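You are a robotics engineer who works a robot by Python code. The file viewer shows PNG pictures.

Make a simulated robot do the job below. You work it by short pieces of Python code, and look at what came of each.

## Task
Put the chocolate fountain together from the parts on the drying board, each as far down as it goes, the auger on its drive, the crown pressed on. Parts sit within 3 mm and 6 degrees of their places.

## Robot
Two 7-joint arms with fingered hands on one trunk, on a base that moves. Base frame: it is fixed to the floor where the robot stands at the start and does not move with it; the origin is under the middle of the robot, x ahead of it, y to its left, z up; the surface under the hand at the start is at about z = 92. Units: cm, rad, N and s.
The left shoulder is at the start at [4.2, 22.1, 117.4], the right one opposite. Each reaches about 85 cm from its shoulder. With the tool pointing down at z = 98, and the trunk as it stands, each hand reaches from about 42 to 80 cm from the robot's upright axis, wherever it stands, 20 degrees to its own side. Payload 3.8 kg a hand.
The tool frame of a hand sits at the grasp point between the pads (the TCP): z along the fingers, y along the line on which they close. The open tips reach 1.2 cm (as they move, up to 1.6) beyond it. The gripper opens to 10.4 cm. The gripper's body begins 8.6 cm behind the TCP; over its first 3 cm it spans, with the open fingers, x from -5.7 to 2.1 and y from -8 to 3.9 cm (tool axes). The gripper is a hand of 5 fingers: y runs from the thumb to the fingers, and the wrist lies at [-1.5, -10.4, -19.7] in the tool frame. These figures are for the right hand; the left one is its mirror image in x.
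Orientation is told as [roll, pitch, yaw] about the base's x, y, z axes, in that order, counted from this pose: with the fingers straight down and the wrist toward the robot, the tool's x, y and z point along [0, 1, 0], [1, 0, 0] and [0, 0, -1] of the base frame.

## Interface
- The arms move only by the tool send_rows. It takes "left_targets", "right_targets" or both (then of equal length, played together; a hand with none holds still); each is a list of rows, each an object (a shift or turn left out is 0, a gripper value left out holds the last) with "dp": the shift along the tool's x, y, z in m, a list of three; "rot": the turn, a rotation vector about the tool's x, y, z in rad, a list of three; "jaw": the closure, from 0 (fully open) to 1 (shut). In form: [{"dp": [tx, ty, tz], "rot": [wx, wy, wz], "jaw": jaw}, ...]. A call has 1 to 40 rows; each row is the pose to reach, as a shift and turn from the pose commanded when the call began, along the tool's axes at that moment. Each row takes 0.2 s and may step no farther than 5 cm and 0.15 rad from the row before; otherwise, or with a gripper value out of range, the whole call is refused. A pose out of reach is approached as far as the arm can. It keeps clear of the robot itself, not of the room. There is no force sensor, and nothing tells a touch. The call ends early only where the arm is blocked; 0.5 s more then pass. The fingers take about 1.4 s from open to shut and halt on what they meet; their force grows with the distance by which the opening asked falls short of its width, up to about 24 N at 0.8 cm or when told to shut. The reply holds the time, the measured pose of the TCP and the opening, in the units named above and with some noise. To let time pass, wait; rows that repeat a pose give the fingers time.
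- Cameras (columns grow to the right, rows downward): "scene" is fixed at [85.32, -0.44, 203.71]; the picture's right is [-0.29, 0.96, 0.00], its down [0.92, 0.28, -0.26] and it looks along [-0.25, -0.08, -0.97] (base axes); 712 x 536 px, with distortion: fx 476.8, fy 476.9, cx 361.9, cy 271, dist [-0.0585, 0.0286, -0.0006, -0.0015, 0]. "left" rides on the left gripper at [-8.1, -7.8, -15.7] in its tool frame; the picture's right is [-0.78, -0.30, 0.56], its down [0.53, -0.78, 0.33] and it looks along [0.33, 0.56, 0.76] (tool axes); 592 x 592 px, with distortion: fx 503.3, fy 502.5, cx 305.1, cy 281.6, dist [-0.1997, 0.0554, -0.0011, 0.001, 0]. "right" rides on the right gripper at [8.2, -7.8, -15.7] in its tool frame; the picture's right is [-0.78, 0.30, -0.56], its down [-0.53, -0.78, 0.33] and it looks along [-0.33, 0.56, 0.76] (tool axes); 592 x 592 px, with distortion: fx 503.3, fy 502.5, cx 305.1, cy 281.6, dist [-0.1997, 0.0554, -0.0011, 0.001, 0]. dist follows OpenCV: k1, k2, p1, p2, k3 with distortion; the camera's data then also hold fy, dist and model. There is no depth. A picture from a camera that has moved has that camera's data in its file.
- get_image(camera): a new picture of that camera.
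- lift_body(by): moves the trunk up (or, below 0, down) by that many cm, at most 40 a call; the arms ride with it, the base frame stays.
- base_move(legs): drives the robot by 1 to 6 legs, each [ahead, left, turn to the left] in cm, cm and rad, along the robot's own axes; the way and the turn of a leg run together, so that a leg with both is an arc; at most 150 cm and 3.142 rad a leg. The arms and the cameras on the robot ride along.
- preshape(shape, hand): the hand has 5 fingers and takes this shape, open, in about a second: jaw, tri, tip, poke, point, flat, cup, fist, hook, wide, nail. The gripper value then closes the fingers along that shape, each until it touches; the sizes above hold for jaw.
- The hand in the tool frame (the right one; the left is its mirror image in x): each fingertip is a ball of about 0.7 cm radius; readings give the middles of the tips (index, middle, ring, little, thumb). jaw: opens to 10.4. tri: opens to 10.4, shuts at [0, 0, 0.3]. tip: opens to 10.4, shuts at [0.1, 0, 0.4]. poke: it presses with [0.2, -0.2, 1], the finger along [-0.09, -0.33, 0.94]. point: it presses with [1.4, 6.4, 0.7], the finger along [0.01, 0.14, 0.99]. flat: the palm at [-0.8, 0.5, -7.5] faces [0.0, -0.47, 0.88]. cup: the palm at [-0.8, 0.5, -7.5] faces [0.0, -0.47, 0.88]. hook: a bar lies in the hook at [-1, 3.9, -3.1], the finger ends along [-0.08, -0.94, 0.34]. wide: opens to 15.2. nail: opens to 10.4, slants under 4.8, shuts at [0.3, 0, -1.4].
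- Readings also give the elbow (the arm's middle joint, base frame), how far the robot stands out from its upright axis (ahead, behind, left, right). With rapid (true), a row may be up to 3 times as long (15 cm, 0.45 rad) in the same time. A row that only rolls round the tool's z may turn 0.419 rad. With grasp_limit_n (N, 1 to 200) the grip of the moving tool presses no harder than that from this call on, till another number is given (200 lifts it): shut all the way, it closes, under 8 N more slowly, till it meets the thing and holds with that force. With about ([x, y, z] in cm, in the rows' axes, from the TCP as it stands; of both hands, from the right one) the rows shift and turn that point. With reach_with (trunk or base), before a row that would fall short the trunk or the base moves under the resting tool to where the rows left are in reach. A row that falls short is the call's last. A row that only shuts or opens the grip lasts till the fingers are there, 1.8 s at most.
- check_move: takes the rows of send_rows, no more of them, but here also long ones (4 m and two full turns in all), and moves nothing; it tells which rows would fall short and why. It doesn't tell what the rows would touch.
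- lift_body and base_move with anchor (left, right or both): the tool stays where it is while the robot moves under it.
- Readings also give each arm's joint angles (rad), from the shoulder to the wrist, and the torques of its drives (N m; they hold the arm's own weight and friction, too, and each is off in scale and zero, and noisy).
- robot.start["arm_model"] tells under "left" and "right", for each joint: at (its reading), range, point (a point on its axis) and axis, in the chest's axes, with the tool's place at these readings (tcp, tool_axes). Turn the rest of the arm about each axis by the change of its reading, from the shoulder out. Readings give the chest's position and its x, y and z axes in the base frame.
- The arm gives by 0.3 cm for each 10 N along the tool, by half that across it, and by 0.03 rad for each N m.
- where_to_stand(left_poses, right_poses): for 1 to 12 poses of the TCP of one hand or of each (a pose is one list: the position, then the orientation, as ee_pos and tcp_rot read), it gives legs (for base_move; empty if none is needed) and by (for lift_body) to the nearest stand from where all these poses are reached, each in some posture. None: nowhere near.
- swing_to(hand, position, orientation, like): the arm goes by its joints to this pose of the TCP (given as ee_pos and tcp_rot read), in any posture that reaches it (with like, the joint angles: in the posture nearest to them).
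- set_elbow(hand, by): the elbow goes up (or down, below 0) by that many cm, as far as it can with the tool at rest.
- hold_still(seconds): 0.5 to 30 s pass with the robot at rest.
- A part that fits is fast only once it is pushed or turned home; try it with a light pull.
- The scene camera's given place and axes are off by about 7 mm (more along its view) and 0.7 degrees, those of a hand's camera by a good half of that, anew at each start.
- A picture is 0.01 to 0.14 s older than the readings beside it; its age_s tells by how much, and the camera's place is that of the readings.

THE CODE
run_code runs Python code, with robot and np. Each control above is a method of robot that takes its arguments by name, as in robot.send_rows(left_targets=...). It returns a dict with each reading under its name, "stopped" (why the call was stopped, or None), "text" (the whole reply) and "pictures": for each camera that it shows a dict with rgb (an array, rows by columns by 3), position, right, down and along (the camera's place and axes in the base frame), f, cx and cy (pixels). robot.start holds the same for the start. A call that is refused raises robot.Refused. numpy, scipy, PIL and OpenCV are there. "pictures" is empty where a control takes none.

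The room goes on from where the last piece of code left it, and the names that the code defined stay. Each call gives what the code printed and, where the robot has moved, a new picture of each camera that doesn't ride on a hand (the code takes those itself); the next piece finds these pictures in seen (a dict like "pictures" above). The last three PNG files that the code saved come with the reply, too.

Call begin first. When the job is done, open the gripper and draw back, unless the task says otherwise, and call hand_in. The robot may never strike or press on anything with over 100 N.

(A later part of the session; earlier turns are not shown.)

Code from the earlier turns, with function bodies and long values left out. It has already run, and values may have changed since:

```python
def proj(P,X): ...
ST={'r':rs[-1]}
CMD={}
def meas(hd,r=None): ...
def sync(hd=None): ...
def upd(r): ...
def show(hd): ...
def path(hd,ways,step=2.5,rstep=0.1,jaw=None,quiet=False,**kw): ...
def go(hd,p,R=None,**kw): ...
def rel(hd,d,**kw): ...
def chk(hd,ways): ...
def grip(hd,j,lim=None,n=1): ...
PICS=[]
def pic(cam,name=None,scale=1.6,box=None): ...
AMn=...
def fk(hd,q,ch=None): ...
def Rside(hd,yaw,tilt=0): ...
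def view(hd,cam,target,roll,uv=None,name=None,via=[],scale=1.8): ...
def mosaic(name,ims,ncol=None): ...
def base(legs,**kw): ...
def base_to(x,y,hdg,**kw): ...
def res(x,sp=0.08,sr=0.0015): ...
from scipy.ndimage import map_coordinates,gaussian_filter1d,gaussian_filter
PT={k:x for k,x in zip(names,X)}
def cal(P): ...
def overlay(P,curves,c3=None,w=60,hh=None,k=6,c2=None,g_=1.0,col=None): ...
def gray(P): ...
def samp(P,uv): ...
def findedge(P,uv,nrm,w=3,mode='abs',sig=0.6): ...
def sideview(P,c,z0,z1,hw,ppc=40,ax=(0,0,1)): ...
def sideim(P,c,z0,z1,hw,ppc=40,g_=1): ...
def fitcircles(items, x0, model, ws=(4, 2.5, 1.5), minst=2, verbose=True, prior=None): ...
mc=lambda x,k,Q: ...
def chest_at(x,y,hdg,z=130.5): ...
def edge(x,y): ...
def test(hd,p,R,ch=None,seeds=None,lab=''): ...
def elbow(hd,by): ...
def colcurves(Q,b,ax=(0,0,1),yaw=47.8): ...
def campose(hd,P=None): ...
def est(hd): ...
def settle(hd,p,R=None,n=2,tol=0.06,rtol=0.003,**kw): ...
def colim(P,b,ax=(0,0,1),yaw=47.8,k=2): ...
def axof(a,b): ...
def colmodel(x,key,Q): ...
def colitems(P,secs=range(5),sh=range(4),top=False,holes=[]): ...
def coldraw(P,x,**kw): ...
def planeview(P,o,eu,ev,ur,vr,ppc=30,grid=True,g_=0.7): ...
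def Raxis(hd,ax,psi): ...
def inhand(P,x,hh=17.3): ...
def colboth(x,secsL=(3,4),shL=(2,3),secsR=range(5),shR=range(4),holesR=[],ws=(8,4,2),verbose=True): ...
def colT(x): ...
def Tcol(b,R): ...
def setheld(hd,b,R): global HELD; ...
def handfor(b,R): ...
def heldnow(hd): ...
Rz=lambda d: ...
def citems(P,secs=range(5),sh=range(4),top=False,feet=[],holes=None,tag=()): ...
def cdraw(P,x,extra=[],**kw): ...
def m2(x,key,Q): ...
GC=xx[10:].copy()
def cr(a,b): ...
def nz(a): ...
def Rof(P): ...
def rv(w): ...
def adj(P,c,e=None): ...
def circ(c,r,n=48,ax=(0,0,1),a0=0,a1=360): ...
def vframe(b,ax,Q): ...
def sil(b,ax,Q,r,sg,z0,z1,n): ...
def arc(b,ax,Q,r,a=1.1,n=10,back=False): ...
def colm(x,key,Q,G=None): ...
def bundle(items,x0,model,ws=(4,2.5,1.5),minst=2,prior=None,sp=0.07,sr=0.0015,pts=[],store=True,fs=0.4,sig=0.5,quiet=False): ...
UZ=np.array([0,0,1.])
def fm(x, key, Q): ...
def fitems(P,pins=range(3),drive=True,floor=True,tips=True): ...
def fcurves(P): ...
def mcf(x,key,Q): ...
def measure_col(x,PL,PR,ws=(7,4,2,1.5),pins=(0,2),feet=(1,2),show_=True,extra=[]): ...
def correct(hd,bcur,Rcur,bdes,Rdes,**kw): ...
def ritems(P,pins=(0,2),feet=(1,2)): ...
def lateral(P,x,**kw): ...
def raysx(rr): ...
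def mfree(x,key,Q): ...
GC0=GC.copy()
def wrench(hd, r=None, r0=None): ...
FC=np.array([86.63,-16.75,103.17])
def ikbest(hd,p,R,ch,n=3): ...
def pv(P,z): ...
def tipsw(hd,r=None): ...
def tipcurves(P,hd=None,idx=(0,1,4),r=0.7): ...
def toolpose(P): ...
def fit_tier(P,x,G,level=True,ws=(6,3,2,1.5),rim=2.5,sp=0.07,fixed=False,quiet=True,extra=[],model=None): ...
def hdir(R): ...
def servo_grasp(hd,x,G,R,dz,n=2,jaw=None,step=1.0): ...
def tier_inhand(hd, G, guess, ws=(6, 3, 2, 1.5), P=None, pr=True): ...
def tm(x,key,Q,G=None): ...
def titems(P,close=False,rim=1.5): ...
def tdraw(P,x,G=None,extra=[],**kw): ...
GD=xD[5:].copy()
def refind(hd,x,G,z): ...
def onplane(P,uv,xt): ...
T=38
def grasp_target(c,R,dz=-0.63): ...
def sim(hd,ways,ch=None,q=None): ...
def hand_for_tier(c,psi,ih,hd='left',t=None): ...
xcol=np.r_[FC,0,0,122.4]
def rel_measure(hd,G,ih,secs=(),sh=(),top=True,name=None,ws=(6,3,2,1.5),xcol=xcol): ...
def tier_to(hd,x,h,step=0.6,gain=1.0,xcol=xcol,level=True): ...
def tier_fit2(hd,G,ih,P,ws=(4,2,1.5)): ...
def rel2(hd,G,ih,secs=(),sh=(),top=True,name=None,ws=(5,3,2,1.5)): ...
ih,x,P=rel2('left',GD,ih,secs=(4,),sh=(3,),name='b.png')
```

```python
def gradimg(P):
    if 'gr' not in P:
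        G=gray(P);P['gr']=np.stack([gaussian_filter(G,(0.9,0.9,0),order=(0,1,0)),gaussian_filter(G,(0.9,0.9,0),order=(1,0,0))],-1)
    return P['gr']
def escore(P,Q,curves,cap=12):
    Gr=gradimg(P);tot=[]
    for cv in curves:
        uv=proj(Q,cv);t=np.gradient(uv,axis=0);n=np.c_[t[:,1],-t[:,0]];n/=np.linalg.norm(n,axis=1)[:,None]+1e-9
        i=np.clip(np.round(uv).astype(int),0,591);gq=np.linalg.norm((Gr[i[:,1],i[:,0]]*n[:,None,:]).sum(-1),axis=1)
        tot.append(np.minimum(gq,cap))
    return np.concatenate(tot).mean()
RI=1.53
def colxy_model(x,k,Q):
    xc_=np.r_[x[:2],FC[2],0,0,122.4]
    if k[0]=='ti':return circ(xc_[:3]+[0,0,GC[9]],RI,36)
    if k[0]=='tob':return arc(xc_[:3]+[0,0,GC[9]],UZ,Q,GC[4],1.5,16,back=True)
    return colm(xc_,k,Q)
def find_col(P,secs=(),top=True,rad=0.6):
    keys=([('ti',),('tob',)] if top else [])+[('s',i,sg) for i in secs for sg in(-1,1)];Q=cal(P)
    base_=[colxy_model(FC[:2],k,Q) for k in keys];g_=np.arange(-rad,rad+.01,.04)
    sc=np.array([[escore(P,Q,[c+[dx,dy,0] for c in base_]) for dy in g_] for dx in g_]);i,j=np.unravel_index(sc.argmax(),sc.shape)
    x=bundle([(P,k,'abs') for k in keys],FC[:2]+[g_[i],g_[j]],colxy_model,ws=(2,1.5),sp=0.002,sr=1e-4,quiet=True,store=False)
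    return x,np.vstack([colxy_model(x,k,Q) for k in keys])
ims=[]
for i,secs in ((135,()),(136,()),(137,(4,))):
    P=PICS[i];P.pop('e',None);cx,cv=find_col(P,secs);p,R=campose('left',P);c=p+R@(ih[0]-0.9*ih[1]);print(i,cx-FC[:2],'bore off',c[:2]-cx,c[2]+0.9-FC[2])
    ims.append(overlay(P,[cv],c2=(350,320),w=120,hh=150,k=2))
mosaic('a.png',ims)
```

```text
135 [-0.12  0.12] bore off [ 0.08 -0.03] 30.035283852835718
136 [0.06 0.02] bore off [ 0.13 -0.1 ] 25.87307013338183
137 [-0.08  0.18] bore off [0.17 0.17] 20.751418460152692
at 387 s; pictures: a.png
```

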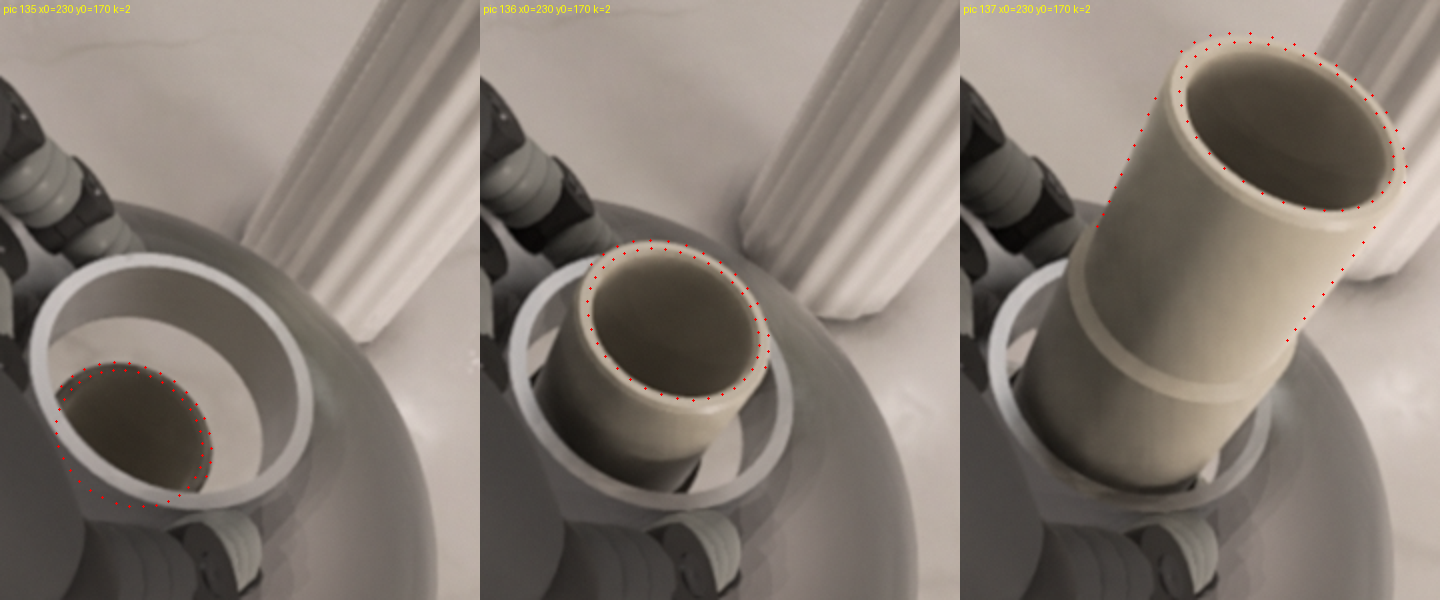

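```python
def mt(x,k,Q):
    if k[0]=='ti':return circ(x[:3],x[3],36)
    return colm(np.r_[x[:2],x[2]-GC[9],0,0,48.4],k,Q,GC0)
its=[(PICS[i],('ti',),'abs') for i in (5,6,7)]+sum([citems(PICS[i],secs=(3,4),sh=(3,)) for i in (3,4,7)],[])
xt=bundle(its,[34.85,10.7,119.6,1.45],mt,ws=(3,2,1.5),store=False);RI=xt[3]
def colxy_model(x,k,Q):
    xc_=np.r_[x[:2],FC[2]+(x[2] if len(x)>2 else 0),0,0,122.4]
    if k[0]=='ti':return circ(xc_[:3]+[0,0,GC[9]],RI,36)
    return colm(xc_,k,Q)
def find_col(P,secs=(),sh=(),top=True,rad=0.6):
    keys=([('ti',)] if top else [])+[('s',i,sg) for i in secs for sg in(-1,1)];Q=cal(P)
    base_=[colxy_model(FC[:2],k,Q) for k in keys];g_=np.arange(-rad,rad+.01,.04)
    sc=np.array([[escore(P,Q,[c+[dx,dy,0] for c in base_]) for dy in g_] for dx in g_]);i,j=np.unravel_index(sc.argmax(),sc.shape)
    x=bundle([(P,k,'abs') for k in keys],np.r_[FC[:2]+[g_[i],g_[j]],0],colxy_model,ws=(3,2,1.5),sp=0.002,sr=1e-4,quiet=True,store=False,prior=lambda x:x[2:]/0.05)
    return x,np.vstack([colxy_model(x,k,Q) for k in keys+[('sh',i) for i in sh]])
ims=[]
for i,secs in ((136,()),(137,(4,))):
    P=PICS[i];P.pop('e',None);cx,cv=find_col(P,secs,sh=(3,));p,R=campose('left',P);c=p+R@(ih[0]-0.9*ih[1]);print(i,cx-[FC[0],FC[1],0],'bore off',c[:2]-cx[:2],c[2]+0.9-FC[2]-cx[2])
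    ims.append(overlay(P,[cv],c2=(350,320),w=120,hh=150,k=3))
mosaic('a.png',ims)
```

```text
bundle [34.948, 10.658, 119.735, 1.476] 
  sd [0.044, 0.043, 0.05, 0.005] n 238 med 0.2
136 [ 0.05 -0.02  0.08] bore off [ 0.14 -0.05] 25.79030021237411
137 [-0.22  0.07  0.14] bore off [0.3  0.27] 20.613863941394158
at 387 s; pictures: a.png
```

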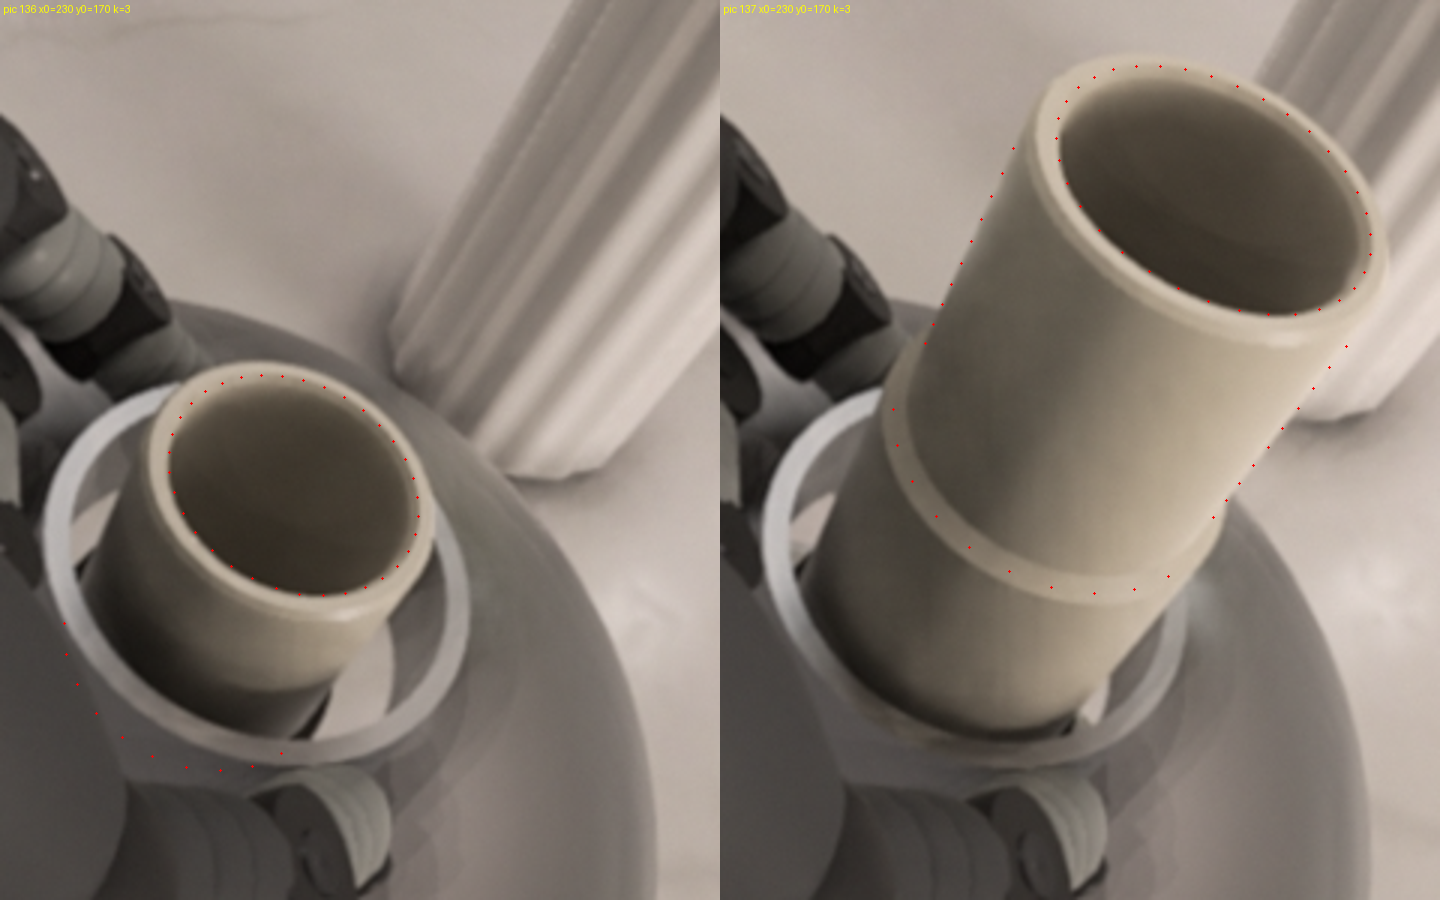

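```python
def rel3(hd,G,ih,secs=(),sh=(),top=True,name=None):
    P=pic(hd);ih=tier_fit2(hd,G,ih,P);cx,cv=find_col(P,secs,sh,top)
    p,R=campose(hd,P);c=p+R@ih[0];ax=R@ih[1];x=np.r_[c,ax[:2]/ax[2]];cb=c-ax*0.9;p2,R2=meas(hd);cb2=p2+R2@(ih[0]-0.9*ih[1])
    print('t',ST['r']['t'],'off vision',cb[:2]-cx[:2],'off cam',cb[:2]-FC[:2],'off ee',cb2[:2]-FC[:2],'h %.2f %.2f dz %.2f'%(c[2]-FC[2],cb2[2]+.9-FC[2],cx[2]),'tilt',np.degrees(x[3:5]),'inhand',ih[0],'gap',ST['r'][hd+'_finger_gap'],'tau',ST['r'][hd+'_joint torques'])
    if name: tdraw(P,x,G,extra=[cv],**(dict(c2=(370,296),w=222,hh=296,k=2) if hd=='left' else {})).save(name)
    return ih,x,P,(cb[:2]-cx[:2]),((cb+cb2)/2-FC)[:2]
GC[:5]=[2.54,2.335,2.12,1.91,1.70]
r0=ST['r']
rel('left',(-0.15,-0.27,0),quiet=True)
rel('left',(0,0,-4.6),step=0.6,quiet=True)
ih,x,P,ov,ow=rel3('left',GD,ih,secs=(3,4),sh=(2,3),name='a.png');print(wrench('left',r0=r0))
```

```text
t 389.4 off vision [ 0.23 -0.04] off cam [-0.03 -0.02] off ee [ 0.02 -0.03] h 16.17 16.12 dz 0.05 tilt [ 0.12 -0.09] inhand [-0.65  0.02 -0.14] gap 4.76 tau [4.67, 7.04, 8.23, -2.35, -0.23, 1.29, -0.07]
[ 2.6   1.87 -0.55]
at 389 s; pictures: scene, a.png
```

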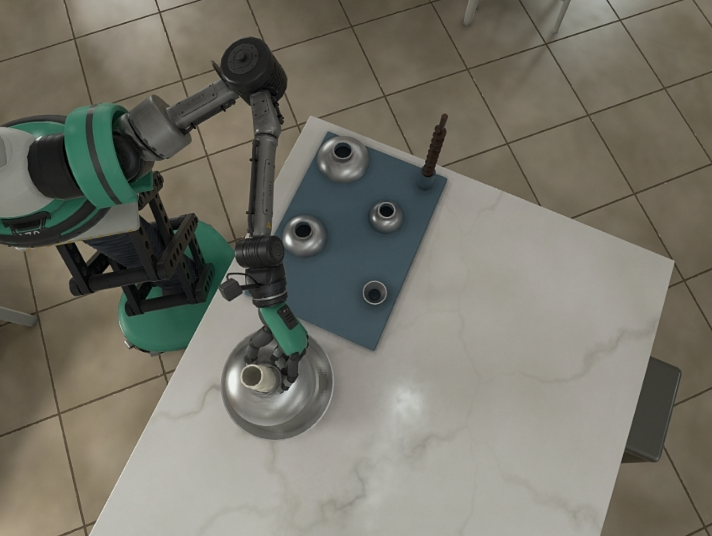

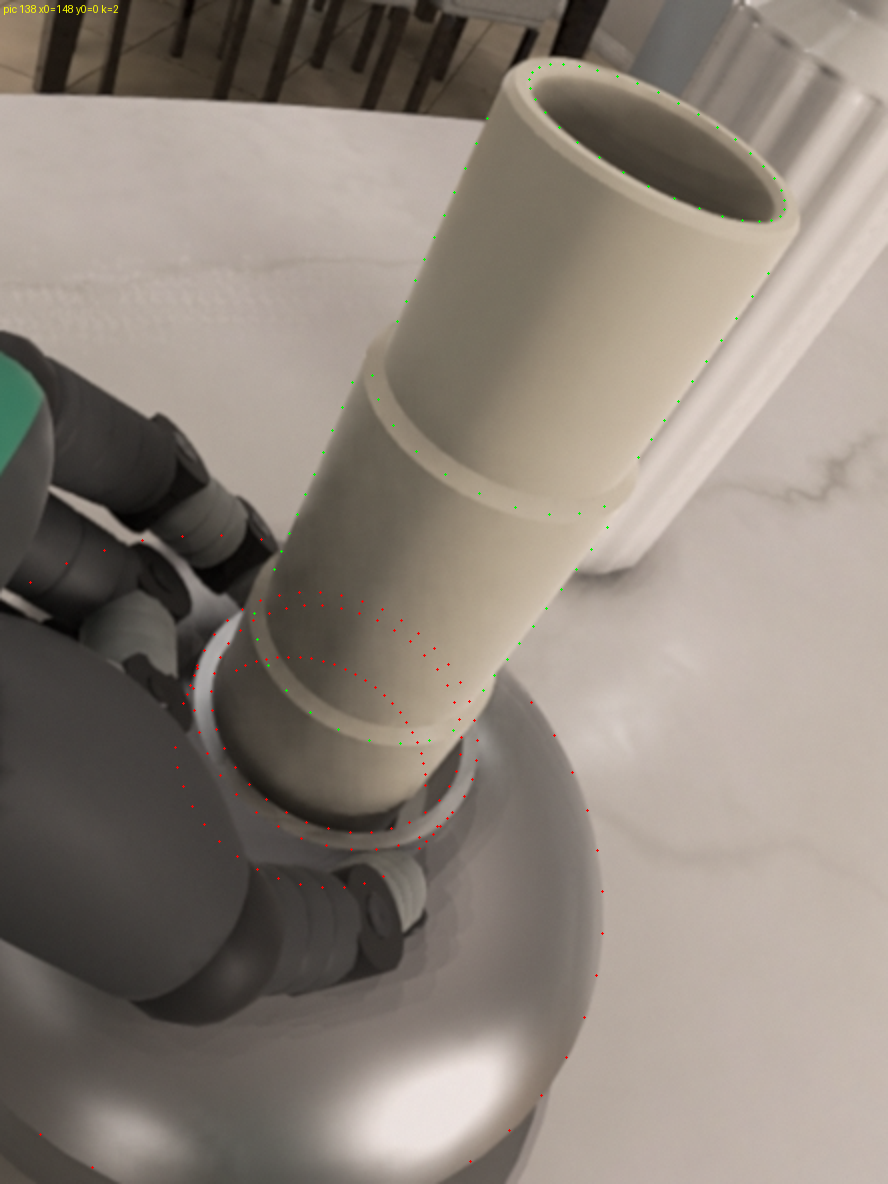

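```python
rel('left',(-0.18,0.03,0),quiet=True)
r0=ST['r']
for dz in (1.0,1.0):
    rel('left',(0,0,-dz),step=0.35,quiet=True)
    ih,x,P,ov,ow=rel3('left',GD,ih,secs=(2,3,4),sh=(1,2,3),top=False,name='a.png');print('   F',wrench('left',r0=r0))
```

```text
t 390.9 off vision [0.   0.01] off cam [-0.12  0.08] off ee [-0.18  0.19] h 15.26 15.28 dz 0.00 tilt [-2.27  0.1 ] inhand [-0.66  0.03 -0.15] gap 4.77 tau [3.09, 6.68, 7.48, -1.66, -0.21, 1.05, -0.06]
   F [2.43 1.75 1.38]
t 391.7 off vision [0.16 0.06] off cam [-0.11  0.03] off ee [-0.33  0.08] h 14.33 14.15 dz -0.00 tilt [-1.87  0.39] inhand [-0.66  0.02 -0.17] gap 4.76 tau [3.49, 6.14, 8.03, -2.26, -0.2, 1.3, -0.06]
   F [-0.66 -0.09  1.1 ]
at 392 s; pictures: scene, a.png
```

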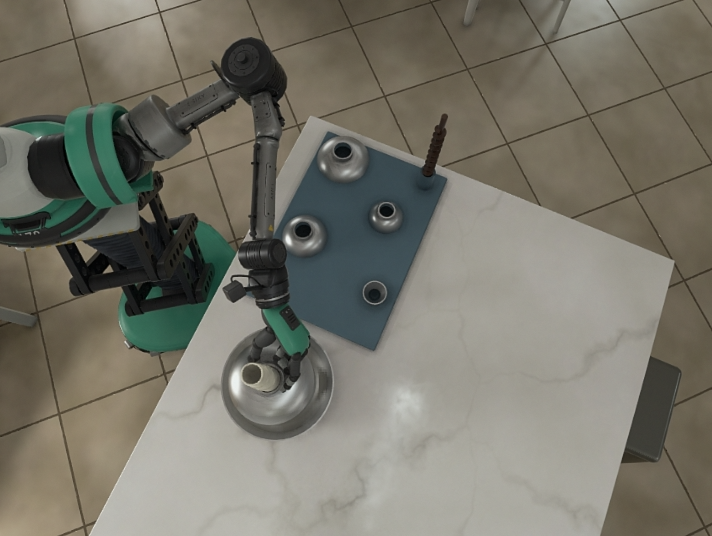

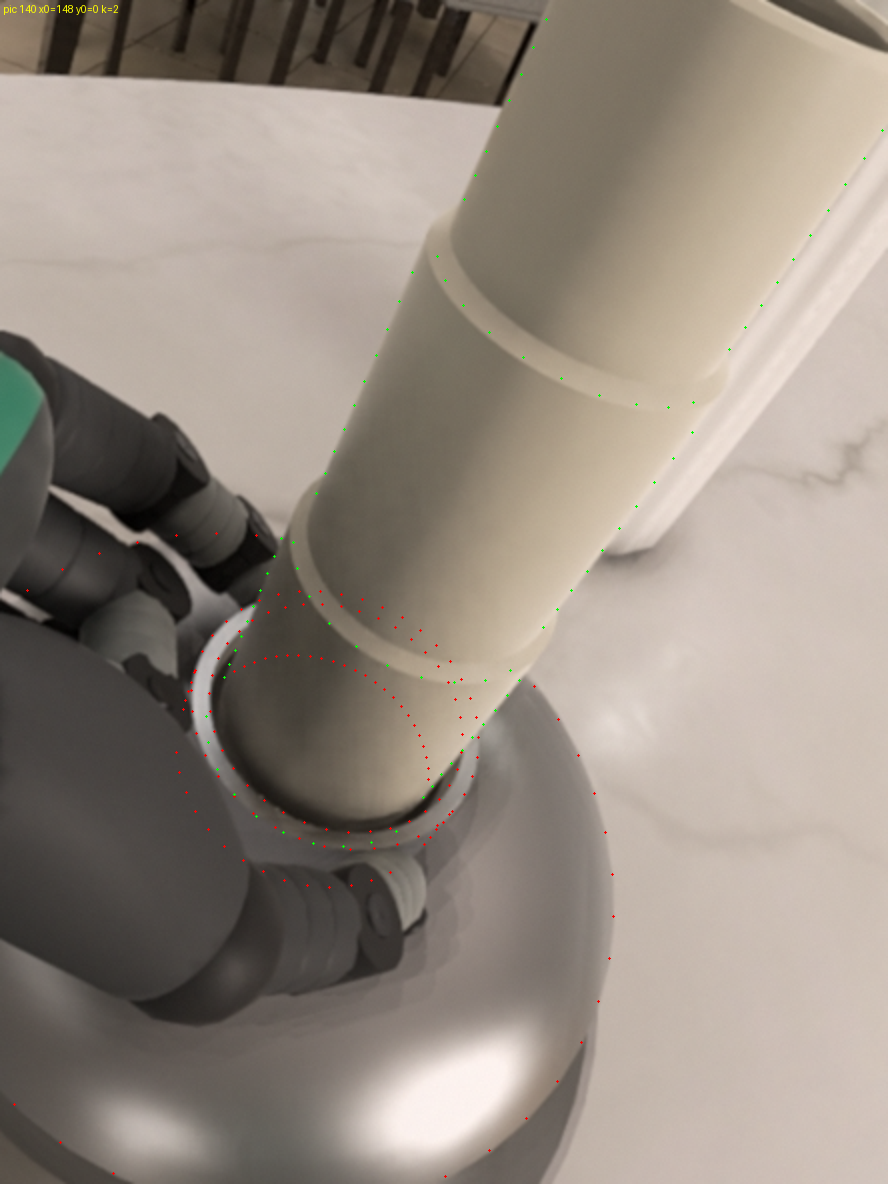

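```python
rel('left',(0.08,0,-0.3),quiet=True)
for dz in (1.0,1.0,1.0,0.4,0.3,0.3):
    rel('left',(0,0,-dz),step=0.35,quiet=True)
    ih,x,P,ov,ow=rel3('left',GD,ih,secs=(2,3),sh=(1,2,3),top=False,name='a.png');Fw=wrench('left',r0=r0);print('   F',Fw)
    if Fw[2]>4.5:break
```

```text
t 393.3 off vision [0.07 0.08] off cam [-0.19 -0.07] off ee [-0.12  0.08] h 12.90 12.82 dz -0.00 tilt [-0.47 -0.05] inhand [-0.63  0.02 -0.14] gap 4.76 tau [3.91, 6.34, 8.49, -2.56, -0.23, 1.09, -0.07]
   F [-0.01 -0.39  0.44]
t 394.2 off vision [0.07 0.08] off cam [-0.3   0.06] off ee [-0.28  0.08] h 11.86 11.68 dz 0.00 tilt [-0.13  0.01] inhand [-0.61  0.04 -0.12] gap 4.77 tau [4.56, 6.28, 8.09, -1.84, -0.28, 1.06, -0.06]
   F [ 1.52  1.32 -0.09]
t 395.1 off vision [0.08 0.09] off cam [-0.01 -0.01] off ee [-0.2   0.01] h 10.92 10.86 dz -0.00 tilt [-0.33 -0.07] inhand [-0.61  0.04 -0.11] gap 4.77 tau [4.56, 6.23, 8.04, -2.09, -0.27, 1.17, -0.05]
   F [0.67 0.66 0.04]
t 396.4 off vision [ 0.01 -0.  ] off cam [-0.15  0.01] off ee [-0.17 -0.  ] h 10.50 10.37 dz -0.00 tilt [-0.81  0.11] inhand [-0.62  0.07 -0.13] gap 4.83 tau [4.35, 6.8, 7.86, -0.6, -0.24, 1.08, -0.07]
   F [ 5.81  4.94 -1.11]
t 397.0 off vision [0.07 0.06] off cam [0.07 0.05] off ee [-0.16 -0.04] h 10.42 10.24 dz -0.00 tilt [-0.58 -0.18] inhand [-0.66  0.13 -0.09] gap 4.79 tau [2.39, 6.13, 6.31, 0.07, 0.02, 0.73, -0.25]
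   F [5.77 5.94 2.48]
t 397.6 off vision [0.12 0.09] off cam [-0.14  0.08] off ee [-0.15  0.18] h 10.36 10.30 dz 0.00 tilt [-0.37  0.27] inhand [-0.78  0.17 -0.07] gap 4.79 tau [0.02, 5.46, 4.79, -0.35, -0.01, 0.05, -0.3]
   F [3.3  3.76 7.37]
at 398 s; pictures: scene, a.png
```

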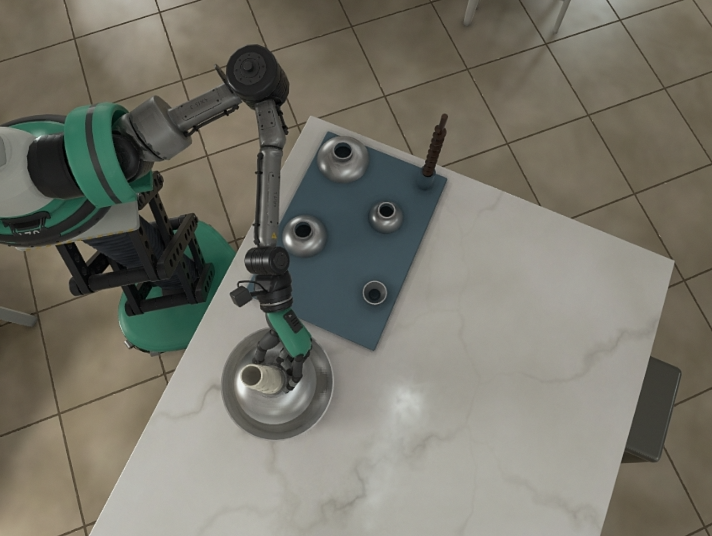

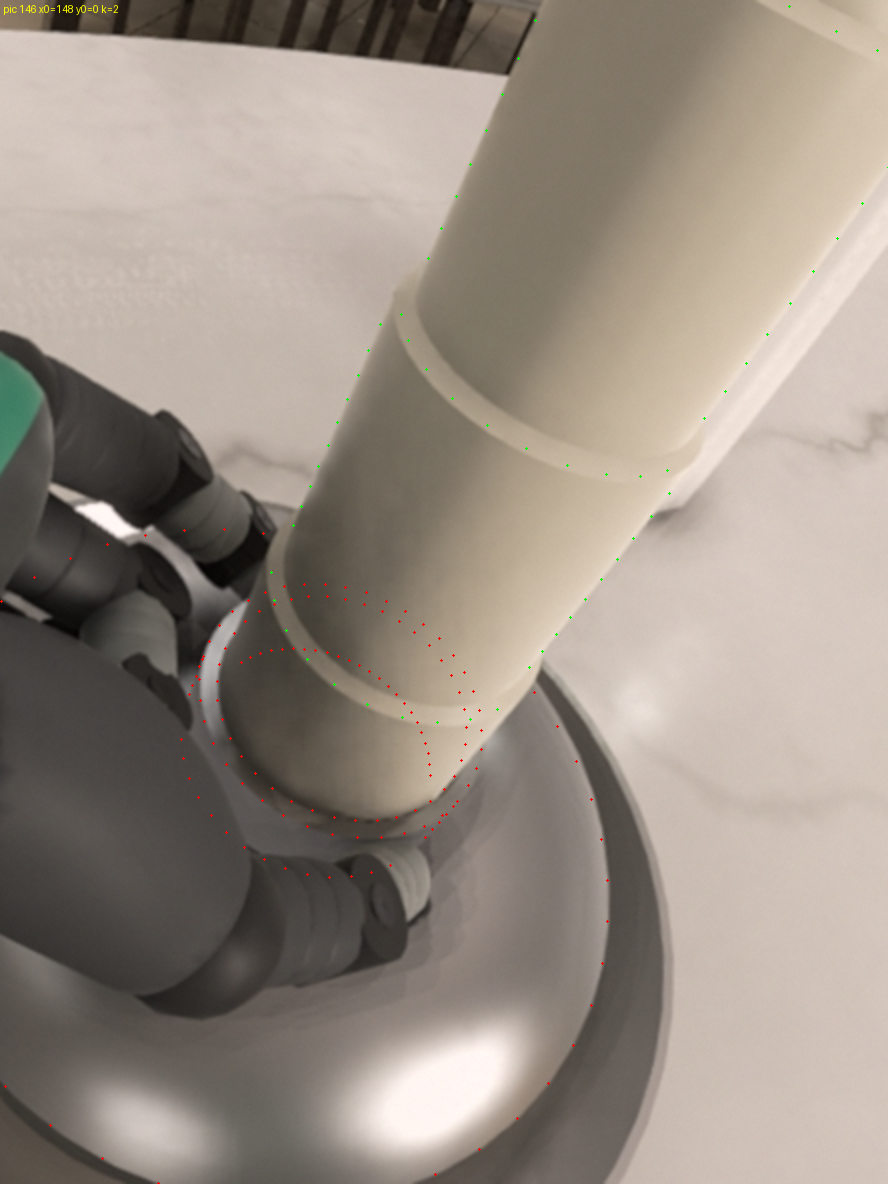

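```python
def release(hd,jaw=0.25,up=0.3,back=9):
    rel(hd,(0,0,up),quiet=True);hdv=hdir(CMD[hd][1])
    go(hd,CMD[hd][0]-0.15*hdv,quiet=True,jaw=jaw);grip(hd,jaw)
    c0=CMD[hd][0];path(hd,[(c0-1.5*hdv+[0,0,0.8],None),(c0-back*hdv+[0,0,4],None)],step=1.0)
print(chk('left',[(CMD['left'][0]-9*hdir(CMD['left'][1])+[0,0,4],None)]))
release('left',back=7)
P=pic('left');xs=fit_tier(P,np.r_[FC+[0,0,10.4],0,0],GD,level=False);print(xs[:3]-FC,np.degrees(xs[3:5]))
tdraw(P,xs,GD).save('a.png')
```

```text
every row is in reach
left fingertips at the last pose, as now bent (base frame): [[78.7, -11.4, 116.3], [72.3, -13.2, 119.2], [70.9, -13.0, 118.3], [69.7, -12.9, 117.7], [77.0, -17.4, 116.3]]
gap 7.95 tips [[-0.01, 4.54, 0.35], [0.87, -0.38, -4.78], [2.42, -0.57, -5.72], [3.7, -0.72, -6.39], [-0.05, -4.75, 0.31]]
left [79.17, -14.9, 116.79] [-0.933, 0.005, 1.311] gap 7.95 q [1.049, 2.197, -1.121, 2.14, 1.854, -0.298, 1.131] elbow [33.51, -38.62, 133.47] base [63.81, -76.07, 0.487] chest [62.54, -76.65, 124.23]
   err [-0.18  0.03 -0.09] [-0.002, 0.002, 0.002]
[-0.06  0.16 10.33] [-0.36 -0.09]
at 402 s; pictures: scene, a.png
```

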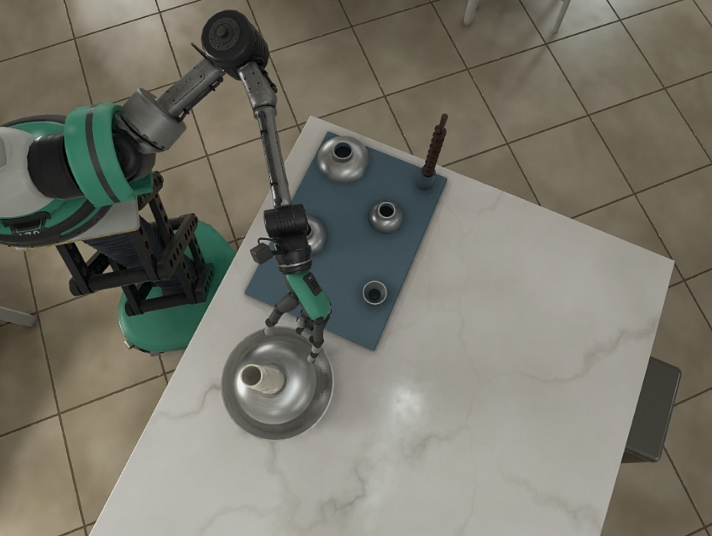

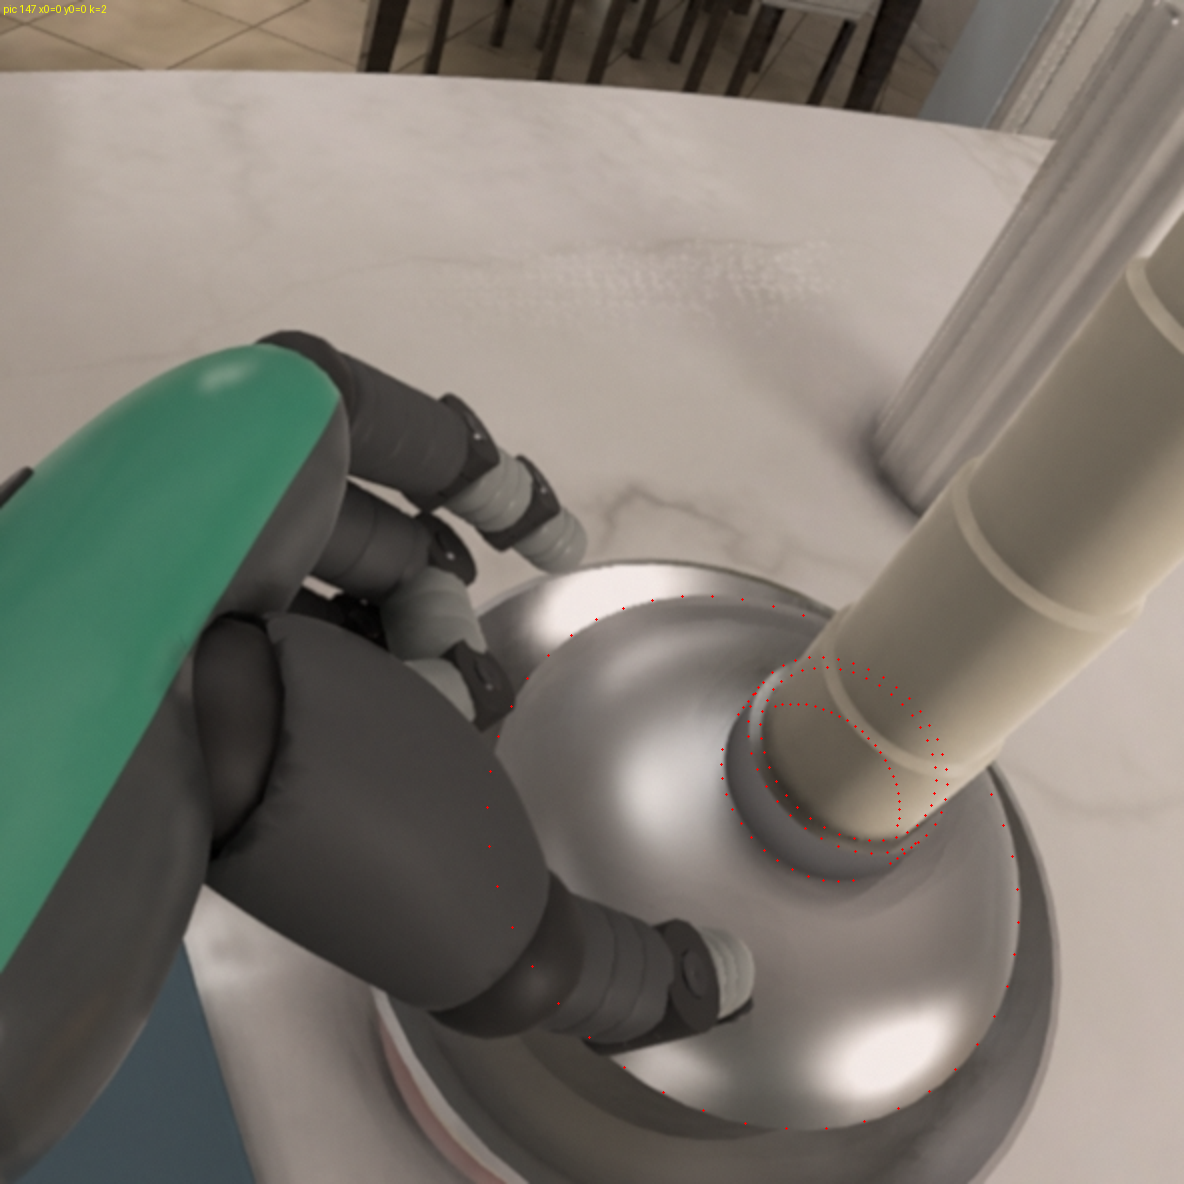

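```python
TX={};TG={}
for n,ro,Rd,ps,cl in [('tA',2.5,6.75,(5,13,32),(5,13,32)),('tB',2.3,5.5,(1,5,6,7,10,32),(6,10,32,5)),('tC',2.1,4.25,(2,5,6,7,10,13),(5,6,7,2))]:
    its=sum([titems(PICS[i],i in cl,1.5) for i in ps],[])
    x=bundle(its,np.r_[PT[n][:2],97.75,0,0,ro,ro-0.31,Rd,4.58,1.72,1.81],tm,ws=(3,2,1.5),prior=lambda x:np.r_[x[3:5]*1e3,(x[9]-1.72)*100,(x[10]-1.81)*30],store=False);TX[n]=x[:5];TG[n]=x[5:]
for bx,by,bh,z in [(72,-78,1.45,127),(68,-78,1.2,127),(78,-78,1.45,127)]:
    ch=chest_at(bx,by,bh,z);print('stand',bx,by,bh,z,'edge %.1f'%edge(bx,by),'shoulder',fk('left',AMn['left']['at'],ch)[2][1])
    for n,p,psis in [('A',PT['tA'],(75,)),('B',PT['tB'],(55,)),('C',PT['tC'],(65,)),('CR',PT['CR'],(50,)),('top',FC+[0,0,34],(10,30)),('low',FC+[0,0,15],(10,30))]:
        for psi in psis:
            q,err,mg,pts=ikbest('left',p,Rside('left',psi,T),ch,n=2);print(n,psi,'err %.1f mg %.2f'%(err,mg),q,'elbow',pts[3])
```

```text
bundle [28.723, -21.163, 97.798, -0.0, 0.0, 2.145, 2.146, 6.78, 4.561, 1.72, 1.809] 
  sd [0.069, 0.071, 0.14, 0.001, 0.001, 0.007, 0.008, 0.022, 0.058, 0.01, 0.025] n 312 med 0.09
bundle [51.621, -23.981, 97.818, 0.0, -0.001, 1.943, 1.95, 5.591, 4.368, 1.72, 1.829] 
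  sd [0.062, 0.057, 0.102, 0.001, 0.001, 0.007, 0.008, 0.016, 0.036, 0.01, 0.022] n 541 med 0.19
bundle [41.149, -6.485, 97.625, 0.0, -0.0, 1.746, 1.749, 4.441, 4.292, 1.72, 1.815] 
  sd [0.058, 0.057, 0.087, 0.001, 0.001, 0.006, 0.008, 0.014, 0.027, 0.01, 0.019] n 551 med 0.13
stand 72 -78 1.45 127 edge 36.8 shoulder [ 50.33 -72.92 126.85]
A 75 err 0.0 mg 0.61 [-0.1   0.49  0.31  1.9  -0.02 -0.95  1.75] elbow [ 35.84 -72.   101.34]
B 55 err 0.0 mg 0.35 [-0.12  0.4  -0.07  2.16 -0.17 -1.03  1.76] elbow [ 38.99 -72.92  99.77]
C 65 err 0.0 mg 0.95 [ 0.48  0.55 -0.24  1.42 -0.05 -0.88  1.88] elbow [ 37.46 -57.89 105.17]
CR 50 err 0.0 mg 0.82 [ 0.78  0.42 -0.71  1.22 -0.03 -0.82  2.05] elbow [ 42.8  -51.79 107.92]
top 10 err 0.0 mg 0.64 [ 1.63  0.24 -0.91  1.31  0.93 -1.25  1.56] elbow [ 49.22 -43.67 129.02]
top 30 err 0.0 mg 0.54 [ 1.67  0.16 -0.99  1.36  0.65 -1.47  1.93] elbow [ 51.8  -43.79 130.14]
low 10 err 0.0 mg 0.75 [ 1.2   0.34 -0.96  1.56  0.65 -1.04  1.65] elbow [ 46.01 -45.64 116.92]
low 30 err 0.0 mg 0.61 [ 1.17  0.21 -0.98  1.6   0.27 -1.35  2.  ] elbow [ 49.83 -45.71 115.84]
stand 68 -78 1.2 127 edge 37.3 shoulder [ 48.26 -67.72 126.85]
A 75 err 0.0 mg 0.41 [-0.36  0.3   0.63  2.1  -0.06 -0.97  1.73] elbow [ 35.68 -71.84 100.65]
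B 55 err 0.0 mg 0.20 [-0.36  0.31  0.13  2.32 -0.29 -1.06  1.84] elbow [ 36.53 -71.96 100.27]
C 65 err 0.0 mg 0.84 [ 0.16  0.47  0.21  1.67 -0.14 -0.97  1.79] elbow [ 37.58 -57.32 101.56]
CR 50 err 0.0 mg 0.85 [ 0.45  0.45 -0.27  1.47 -0.17 -0.94  1.94] elbow [ 41.91 -51.02 103.55]
top 10 err 0.0 mg 0.64 [ 1.58  0.47 -0.87  1.49  0.84 -1.37  1.68] elbow [ 47.76 -38.38 127.79]
top 30 err 0.0 mg 0.39 [ 1.63  0.35 -0.95  1.5   0.57 -1.62  2.  ] elbow [ 51.21 -38.59 128.96]
low 10 err 0.0 mg 0.78 [ 1.01  0.48 -0.73  1.73  0.49 -1.2   1.69] elbow [ 45.71 -41.67 113.56]
low 30 err 0.0 mg 0.52 [ 1.09  0.39 -0.88  1.73  0.2  -1.48  2.06] elbow [ 48.86 -41.02 114.65]
stand 78 -78 1.45 127 edge 36.1 shoulder [ 56.33 -72.92 126.85]
A 75 err 0.0 mg 0.73 [-0.12  0.59  0.4   1.78  0.14 -0.85  1.68] elbow [ 39.19 -72.02 103.04]
B 55 err 0.0 mg 0.37 [-0.19  0.49  0.09  2.14  0.01 -0.94  1.71] elbow [ 41.98 -74.35 101.28]
C 65 err 0.0 mg 1.05 [ 0.47  0.65 -0.2   1.35  0.09 -0.79  1.82] elbow [ 40.76 -58.47 106.59]
CR 50 err 0.0 mg 0.95 [ 0.75  0.55 -0.69  1.25  0.08 -0.75  2.  ] elbow [ 45.09 -52.9  108.56]
top 10 err 0.0 mg 0.74 [ 1.58  0.4  -0.87  1.44  1.   -1.27  1.51] elbow [ 50.54 -44.16 127.87]
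top 30 err 0.0 mg 0.52 [ 1.63  0.33 -0.95  1.52  0.71 -1.49  1.9 ] elbow [ 52.68 -43.87 128.99]
low 10 err 0.0 mg 0.84 [ 1.06  0.44 -0.78  1.68  0.68 -1.09  1.51] elbow [ 48.73 -47.52 114.25]
low 30 err 0.0 mg 0.67 [ 1.12  0.39 -0.92  1.75  0.34 -1.34  1.96] elbow [ 50.59 -46.63 115.12]
at 402 s; pictures: none, as the robot has not moved
```

```python
for n,ri in (('tA',2.17),('tB',1.96),('tC',1.75)):TG[n][0]=ri+0.315;TG[n][1]=ri
w=[((74,-10,124),Rside('left',0,T)),((68,-8,132),Rside('left',15,T))];print(chk('left',w));path('left',w)
base_to(64,-78.5,0.487)
base([[0,0,0.964]])
base_to(78,-78.5,1.451)
upd(robot.lift_body(by=3));sync();show('left');show('right')
RA=Rside('left',75,T)
w=[(grasp_target(TX['tA'],RA,12),RA),(grasp_target(TX['tA'],RA,3),RA)];print(chk('left',w));sim('left',w)
```

```text
every row is in reach
left fingertips at the last pose, as now bent (base frame): [[67.1, -3.4, 131.6], [63.9, -9.4, 134.0], [62.4, -10.1, 133.3], [61.3, -10.5, 132.8], [69.4, -12.4, 131.7]]
left [67.87, -7.97, 131.85] [-0.911, 0.004, 1.828] gap 7.95 q [1.171, 2.356, -0.803, 2.018, 1.609, -0.826, 1.639] elbow [30.74, -43.4, 134.1] base [63.81, -76.07, 0.487] chest [62.52, -76.65, 124.24]
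   err [-0.13  0.03 -0.15] [-0.003, -0.004, -0.005]
base [64.01, -78.07, 0.491] stands [56.8, 36.3, 64.1, 46.7]
base [64.29, -78.6, 1.454] stands [56.8, 37.1, 64.3, 46.5]
base [77.59, -78.12, 1.454] stands [56.8, 35.9, 64.7, 46.2]
left [24.23, -36.2, 134.99] [-0.91, 0.0, 2.794] gap 7.95 q [1.229, 2.279, -0.826, 2.012, 1.529, -0.897, 1.655] elbow [30.96, -86.19, 135.35] base [77.6, -78.12, 1.454] chest [77.45, -80.17, 127.23]
right [98.31, -29.8, 140.23] [-0.215, -0.255, 2.517] gap 8.48 q [1.531, 0.55, -0.442, 1.536, 1.384, -1.728, -0.271] elbow [117.1, -54.88, 128.11] base [77.6, -78.12, 1.454] chest [77.45, -80.17, 127.23]
every row is in reach
left fingertips at the last pose, as now bent (base frame): [[23.9, -19.9, 100.5], [27.6, -25.6, 102.9], [27.5, -27.4, 102.2], [27.3, -28.5, 101.7], [32.9, -22.4, 100.6]]
  sim: worst mg 0.17 err 0.00 q [ 1.05  1.61 -1.48  1.82  0.18 -0.75  2.83] elbow [ 27.03 -68.58 126.35] min elbow z 126
at 412 s; pictures: scene
```

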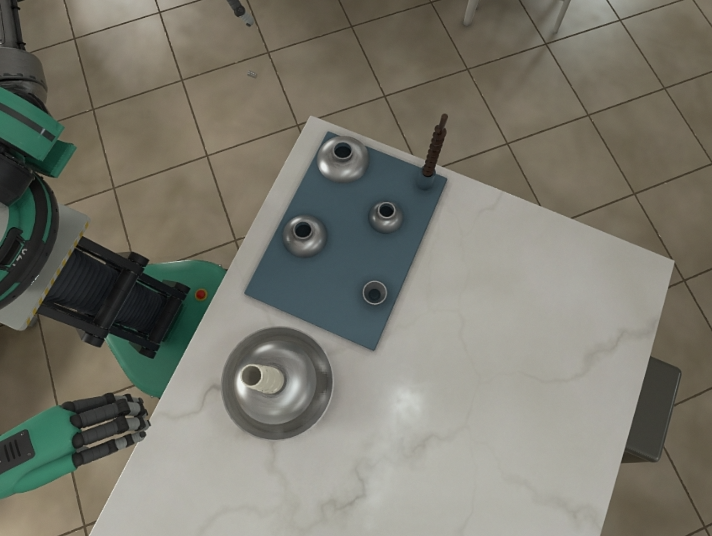

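```python
Pw=view('right',(105,-45,131),FC+[0,0,18],-50,uv=(140,220),name='b.png',scale=1.5)
elbow('left',-14);sync('left')
def pick_tier(n,psi,G,dz=-0.63):
    R=Rside('left',psi,T);x=TX[n].copy();z=97.77
    w=[(grasp_target(x,R,12),R),(grasp_target(x,R,3),R)];t=chk('left',w+[(grasp_target(x,R,dz),R)])
    if 'every row' not in t: print(t);return
    path('left',w,jaw=0.25);upd(robot.hold_still(seconds=0.5))
    x[:5]=refind('left',x,G,z);tdraw(PICS[-1],x,G,c2=(330,380),w=170,k=2).save('c.png')
    P=servo_grasp('left',x,G,R,1.2,n=1,step=0.8)
    x[:5]=refind('left',x,G,z)
    P=servo_grasp('left',x,G,R,dz,n=2,step=0.5)
    p,Rc=campose('left');ih=(Rc.T@(x[:3]-p),Rc.T@UZ)
    grip('left',1-(2*G[0]+0.55)/10.3,lim=8)
    ih,x,P=tier_inhand('left',G,ih);show('left')
    tdraw(P,x,G,extra=[tipcurves(P,idx=(0,4))],c2=(330,380),w=170,k=3).save('a.png');return ih
GA=TG['tA'];ih=pick_tier('tA',65,GA)
```

```text
pic 148 right b.png
right [102.36, -26.33, 127.09] [-0.378, -0.686, 2.494] gap 8.48 q [0.695, 0.696, -0.068, 1.965, 1.304, -1.091, -0.482] elbow [120.12, -64.93, 110.76] base [77.6, -78.12, 1.454] chest [77.63, -80.19, 127.18]
  he [  8.13  -7.9  -15.79] [0.0016, 0.0026, -0.0001] cmd err [-0.09 -0.09  0.11]
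left [24.03, -36.1, 134.94] [-0.91, 0.0, 2.794] gap 7.95 q [2.347, 1.974, -1.461, 2.009, 1.148, -1.452, 1.513] elbow [27.61, -77.11, 121.46] base [77.6, -78.12, 1.454] chest [77.62, -80.23, 127.19]
left [28.51, -21.48, 100.86] [-0.906, 0.0, 2.705] gap 7.95 q [1.967, 1.676, -2.354, 1.754, 0.213, -0.511, 2.621] elbow [27.05, -70.53, 125.16] base [77.6, -78.12, 1.454] chest [77.65, -80.23, 127.59]
   err [-0.03 -0.11  0.06] [-0.001, 0.001, -0.0]
refind [ 28.63 -21.23  97.93]
servo err [ 0.08 -0.02 -1.85] e [-0.    0.01 -0.15]
final err [-0.09  0.06  0.08]
refind [ 28.77 -21.11  97.87]
servo err [-0.08  0.06 -1.75] e [-0.01  0.   -0.1 ]
servo err [ 0.13 -0.04 -0.03] e [-0.08  0.11 -0.04]
final err [-0.03  0.09 -0.01]
gap 5.53 tips [[-0.07, 3.42, 0.39], [0.94, -0.4, -4.74], [2.45, -0.63, -5.47], [3.61, -0.77, -6.08], [-0.01, -3.63, 0.27]]
t 424.2 inhand [-0.7  -0.01 -0.13] [-0.787, -0.002, -0.617] world [ 28.75 -21.23  97.89] tilt [ 0.1  -0.07] gap 5.53
left [28.56, -21.44, 97.07] [-0.903, 0.0, 2.707] gap 5.53 q [1.922, 1.59, -2.45, 1.695, -0.012, -0.494, 2.929] elbow [27.18, -68.58, 125.71] base [77.6, -78.12, 1.454] chest [77.65, -80.23, 127.59]
at 424 s; pictures: scene, b.png, c.png, a.png
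```

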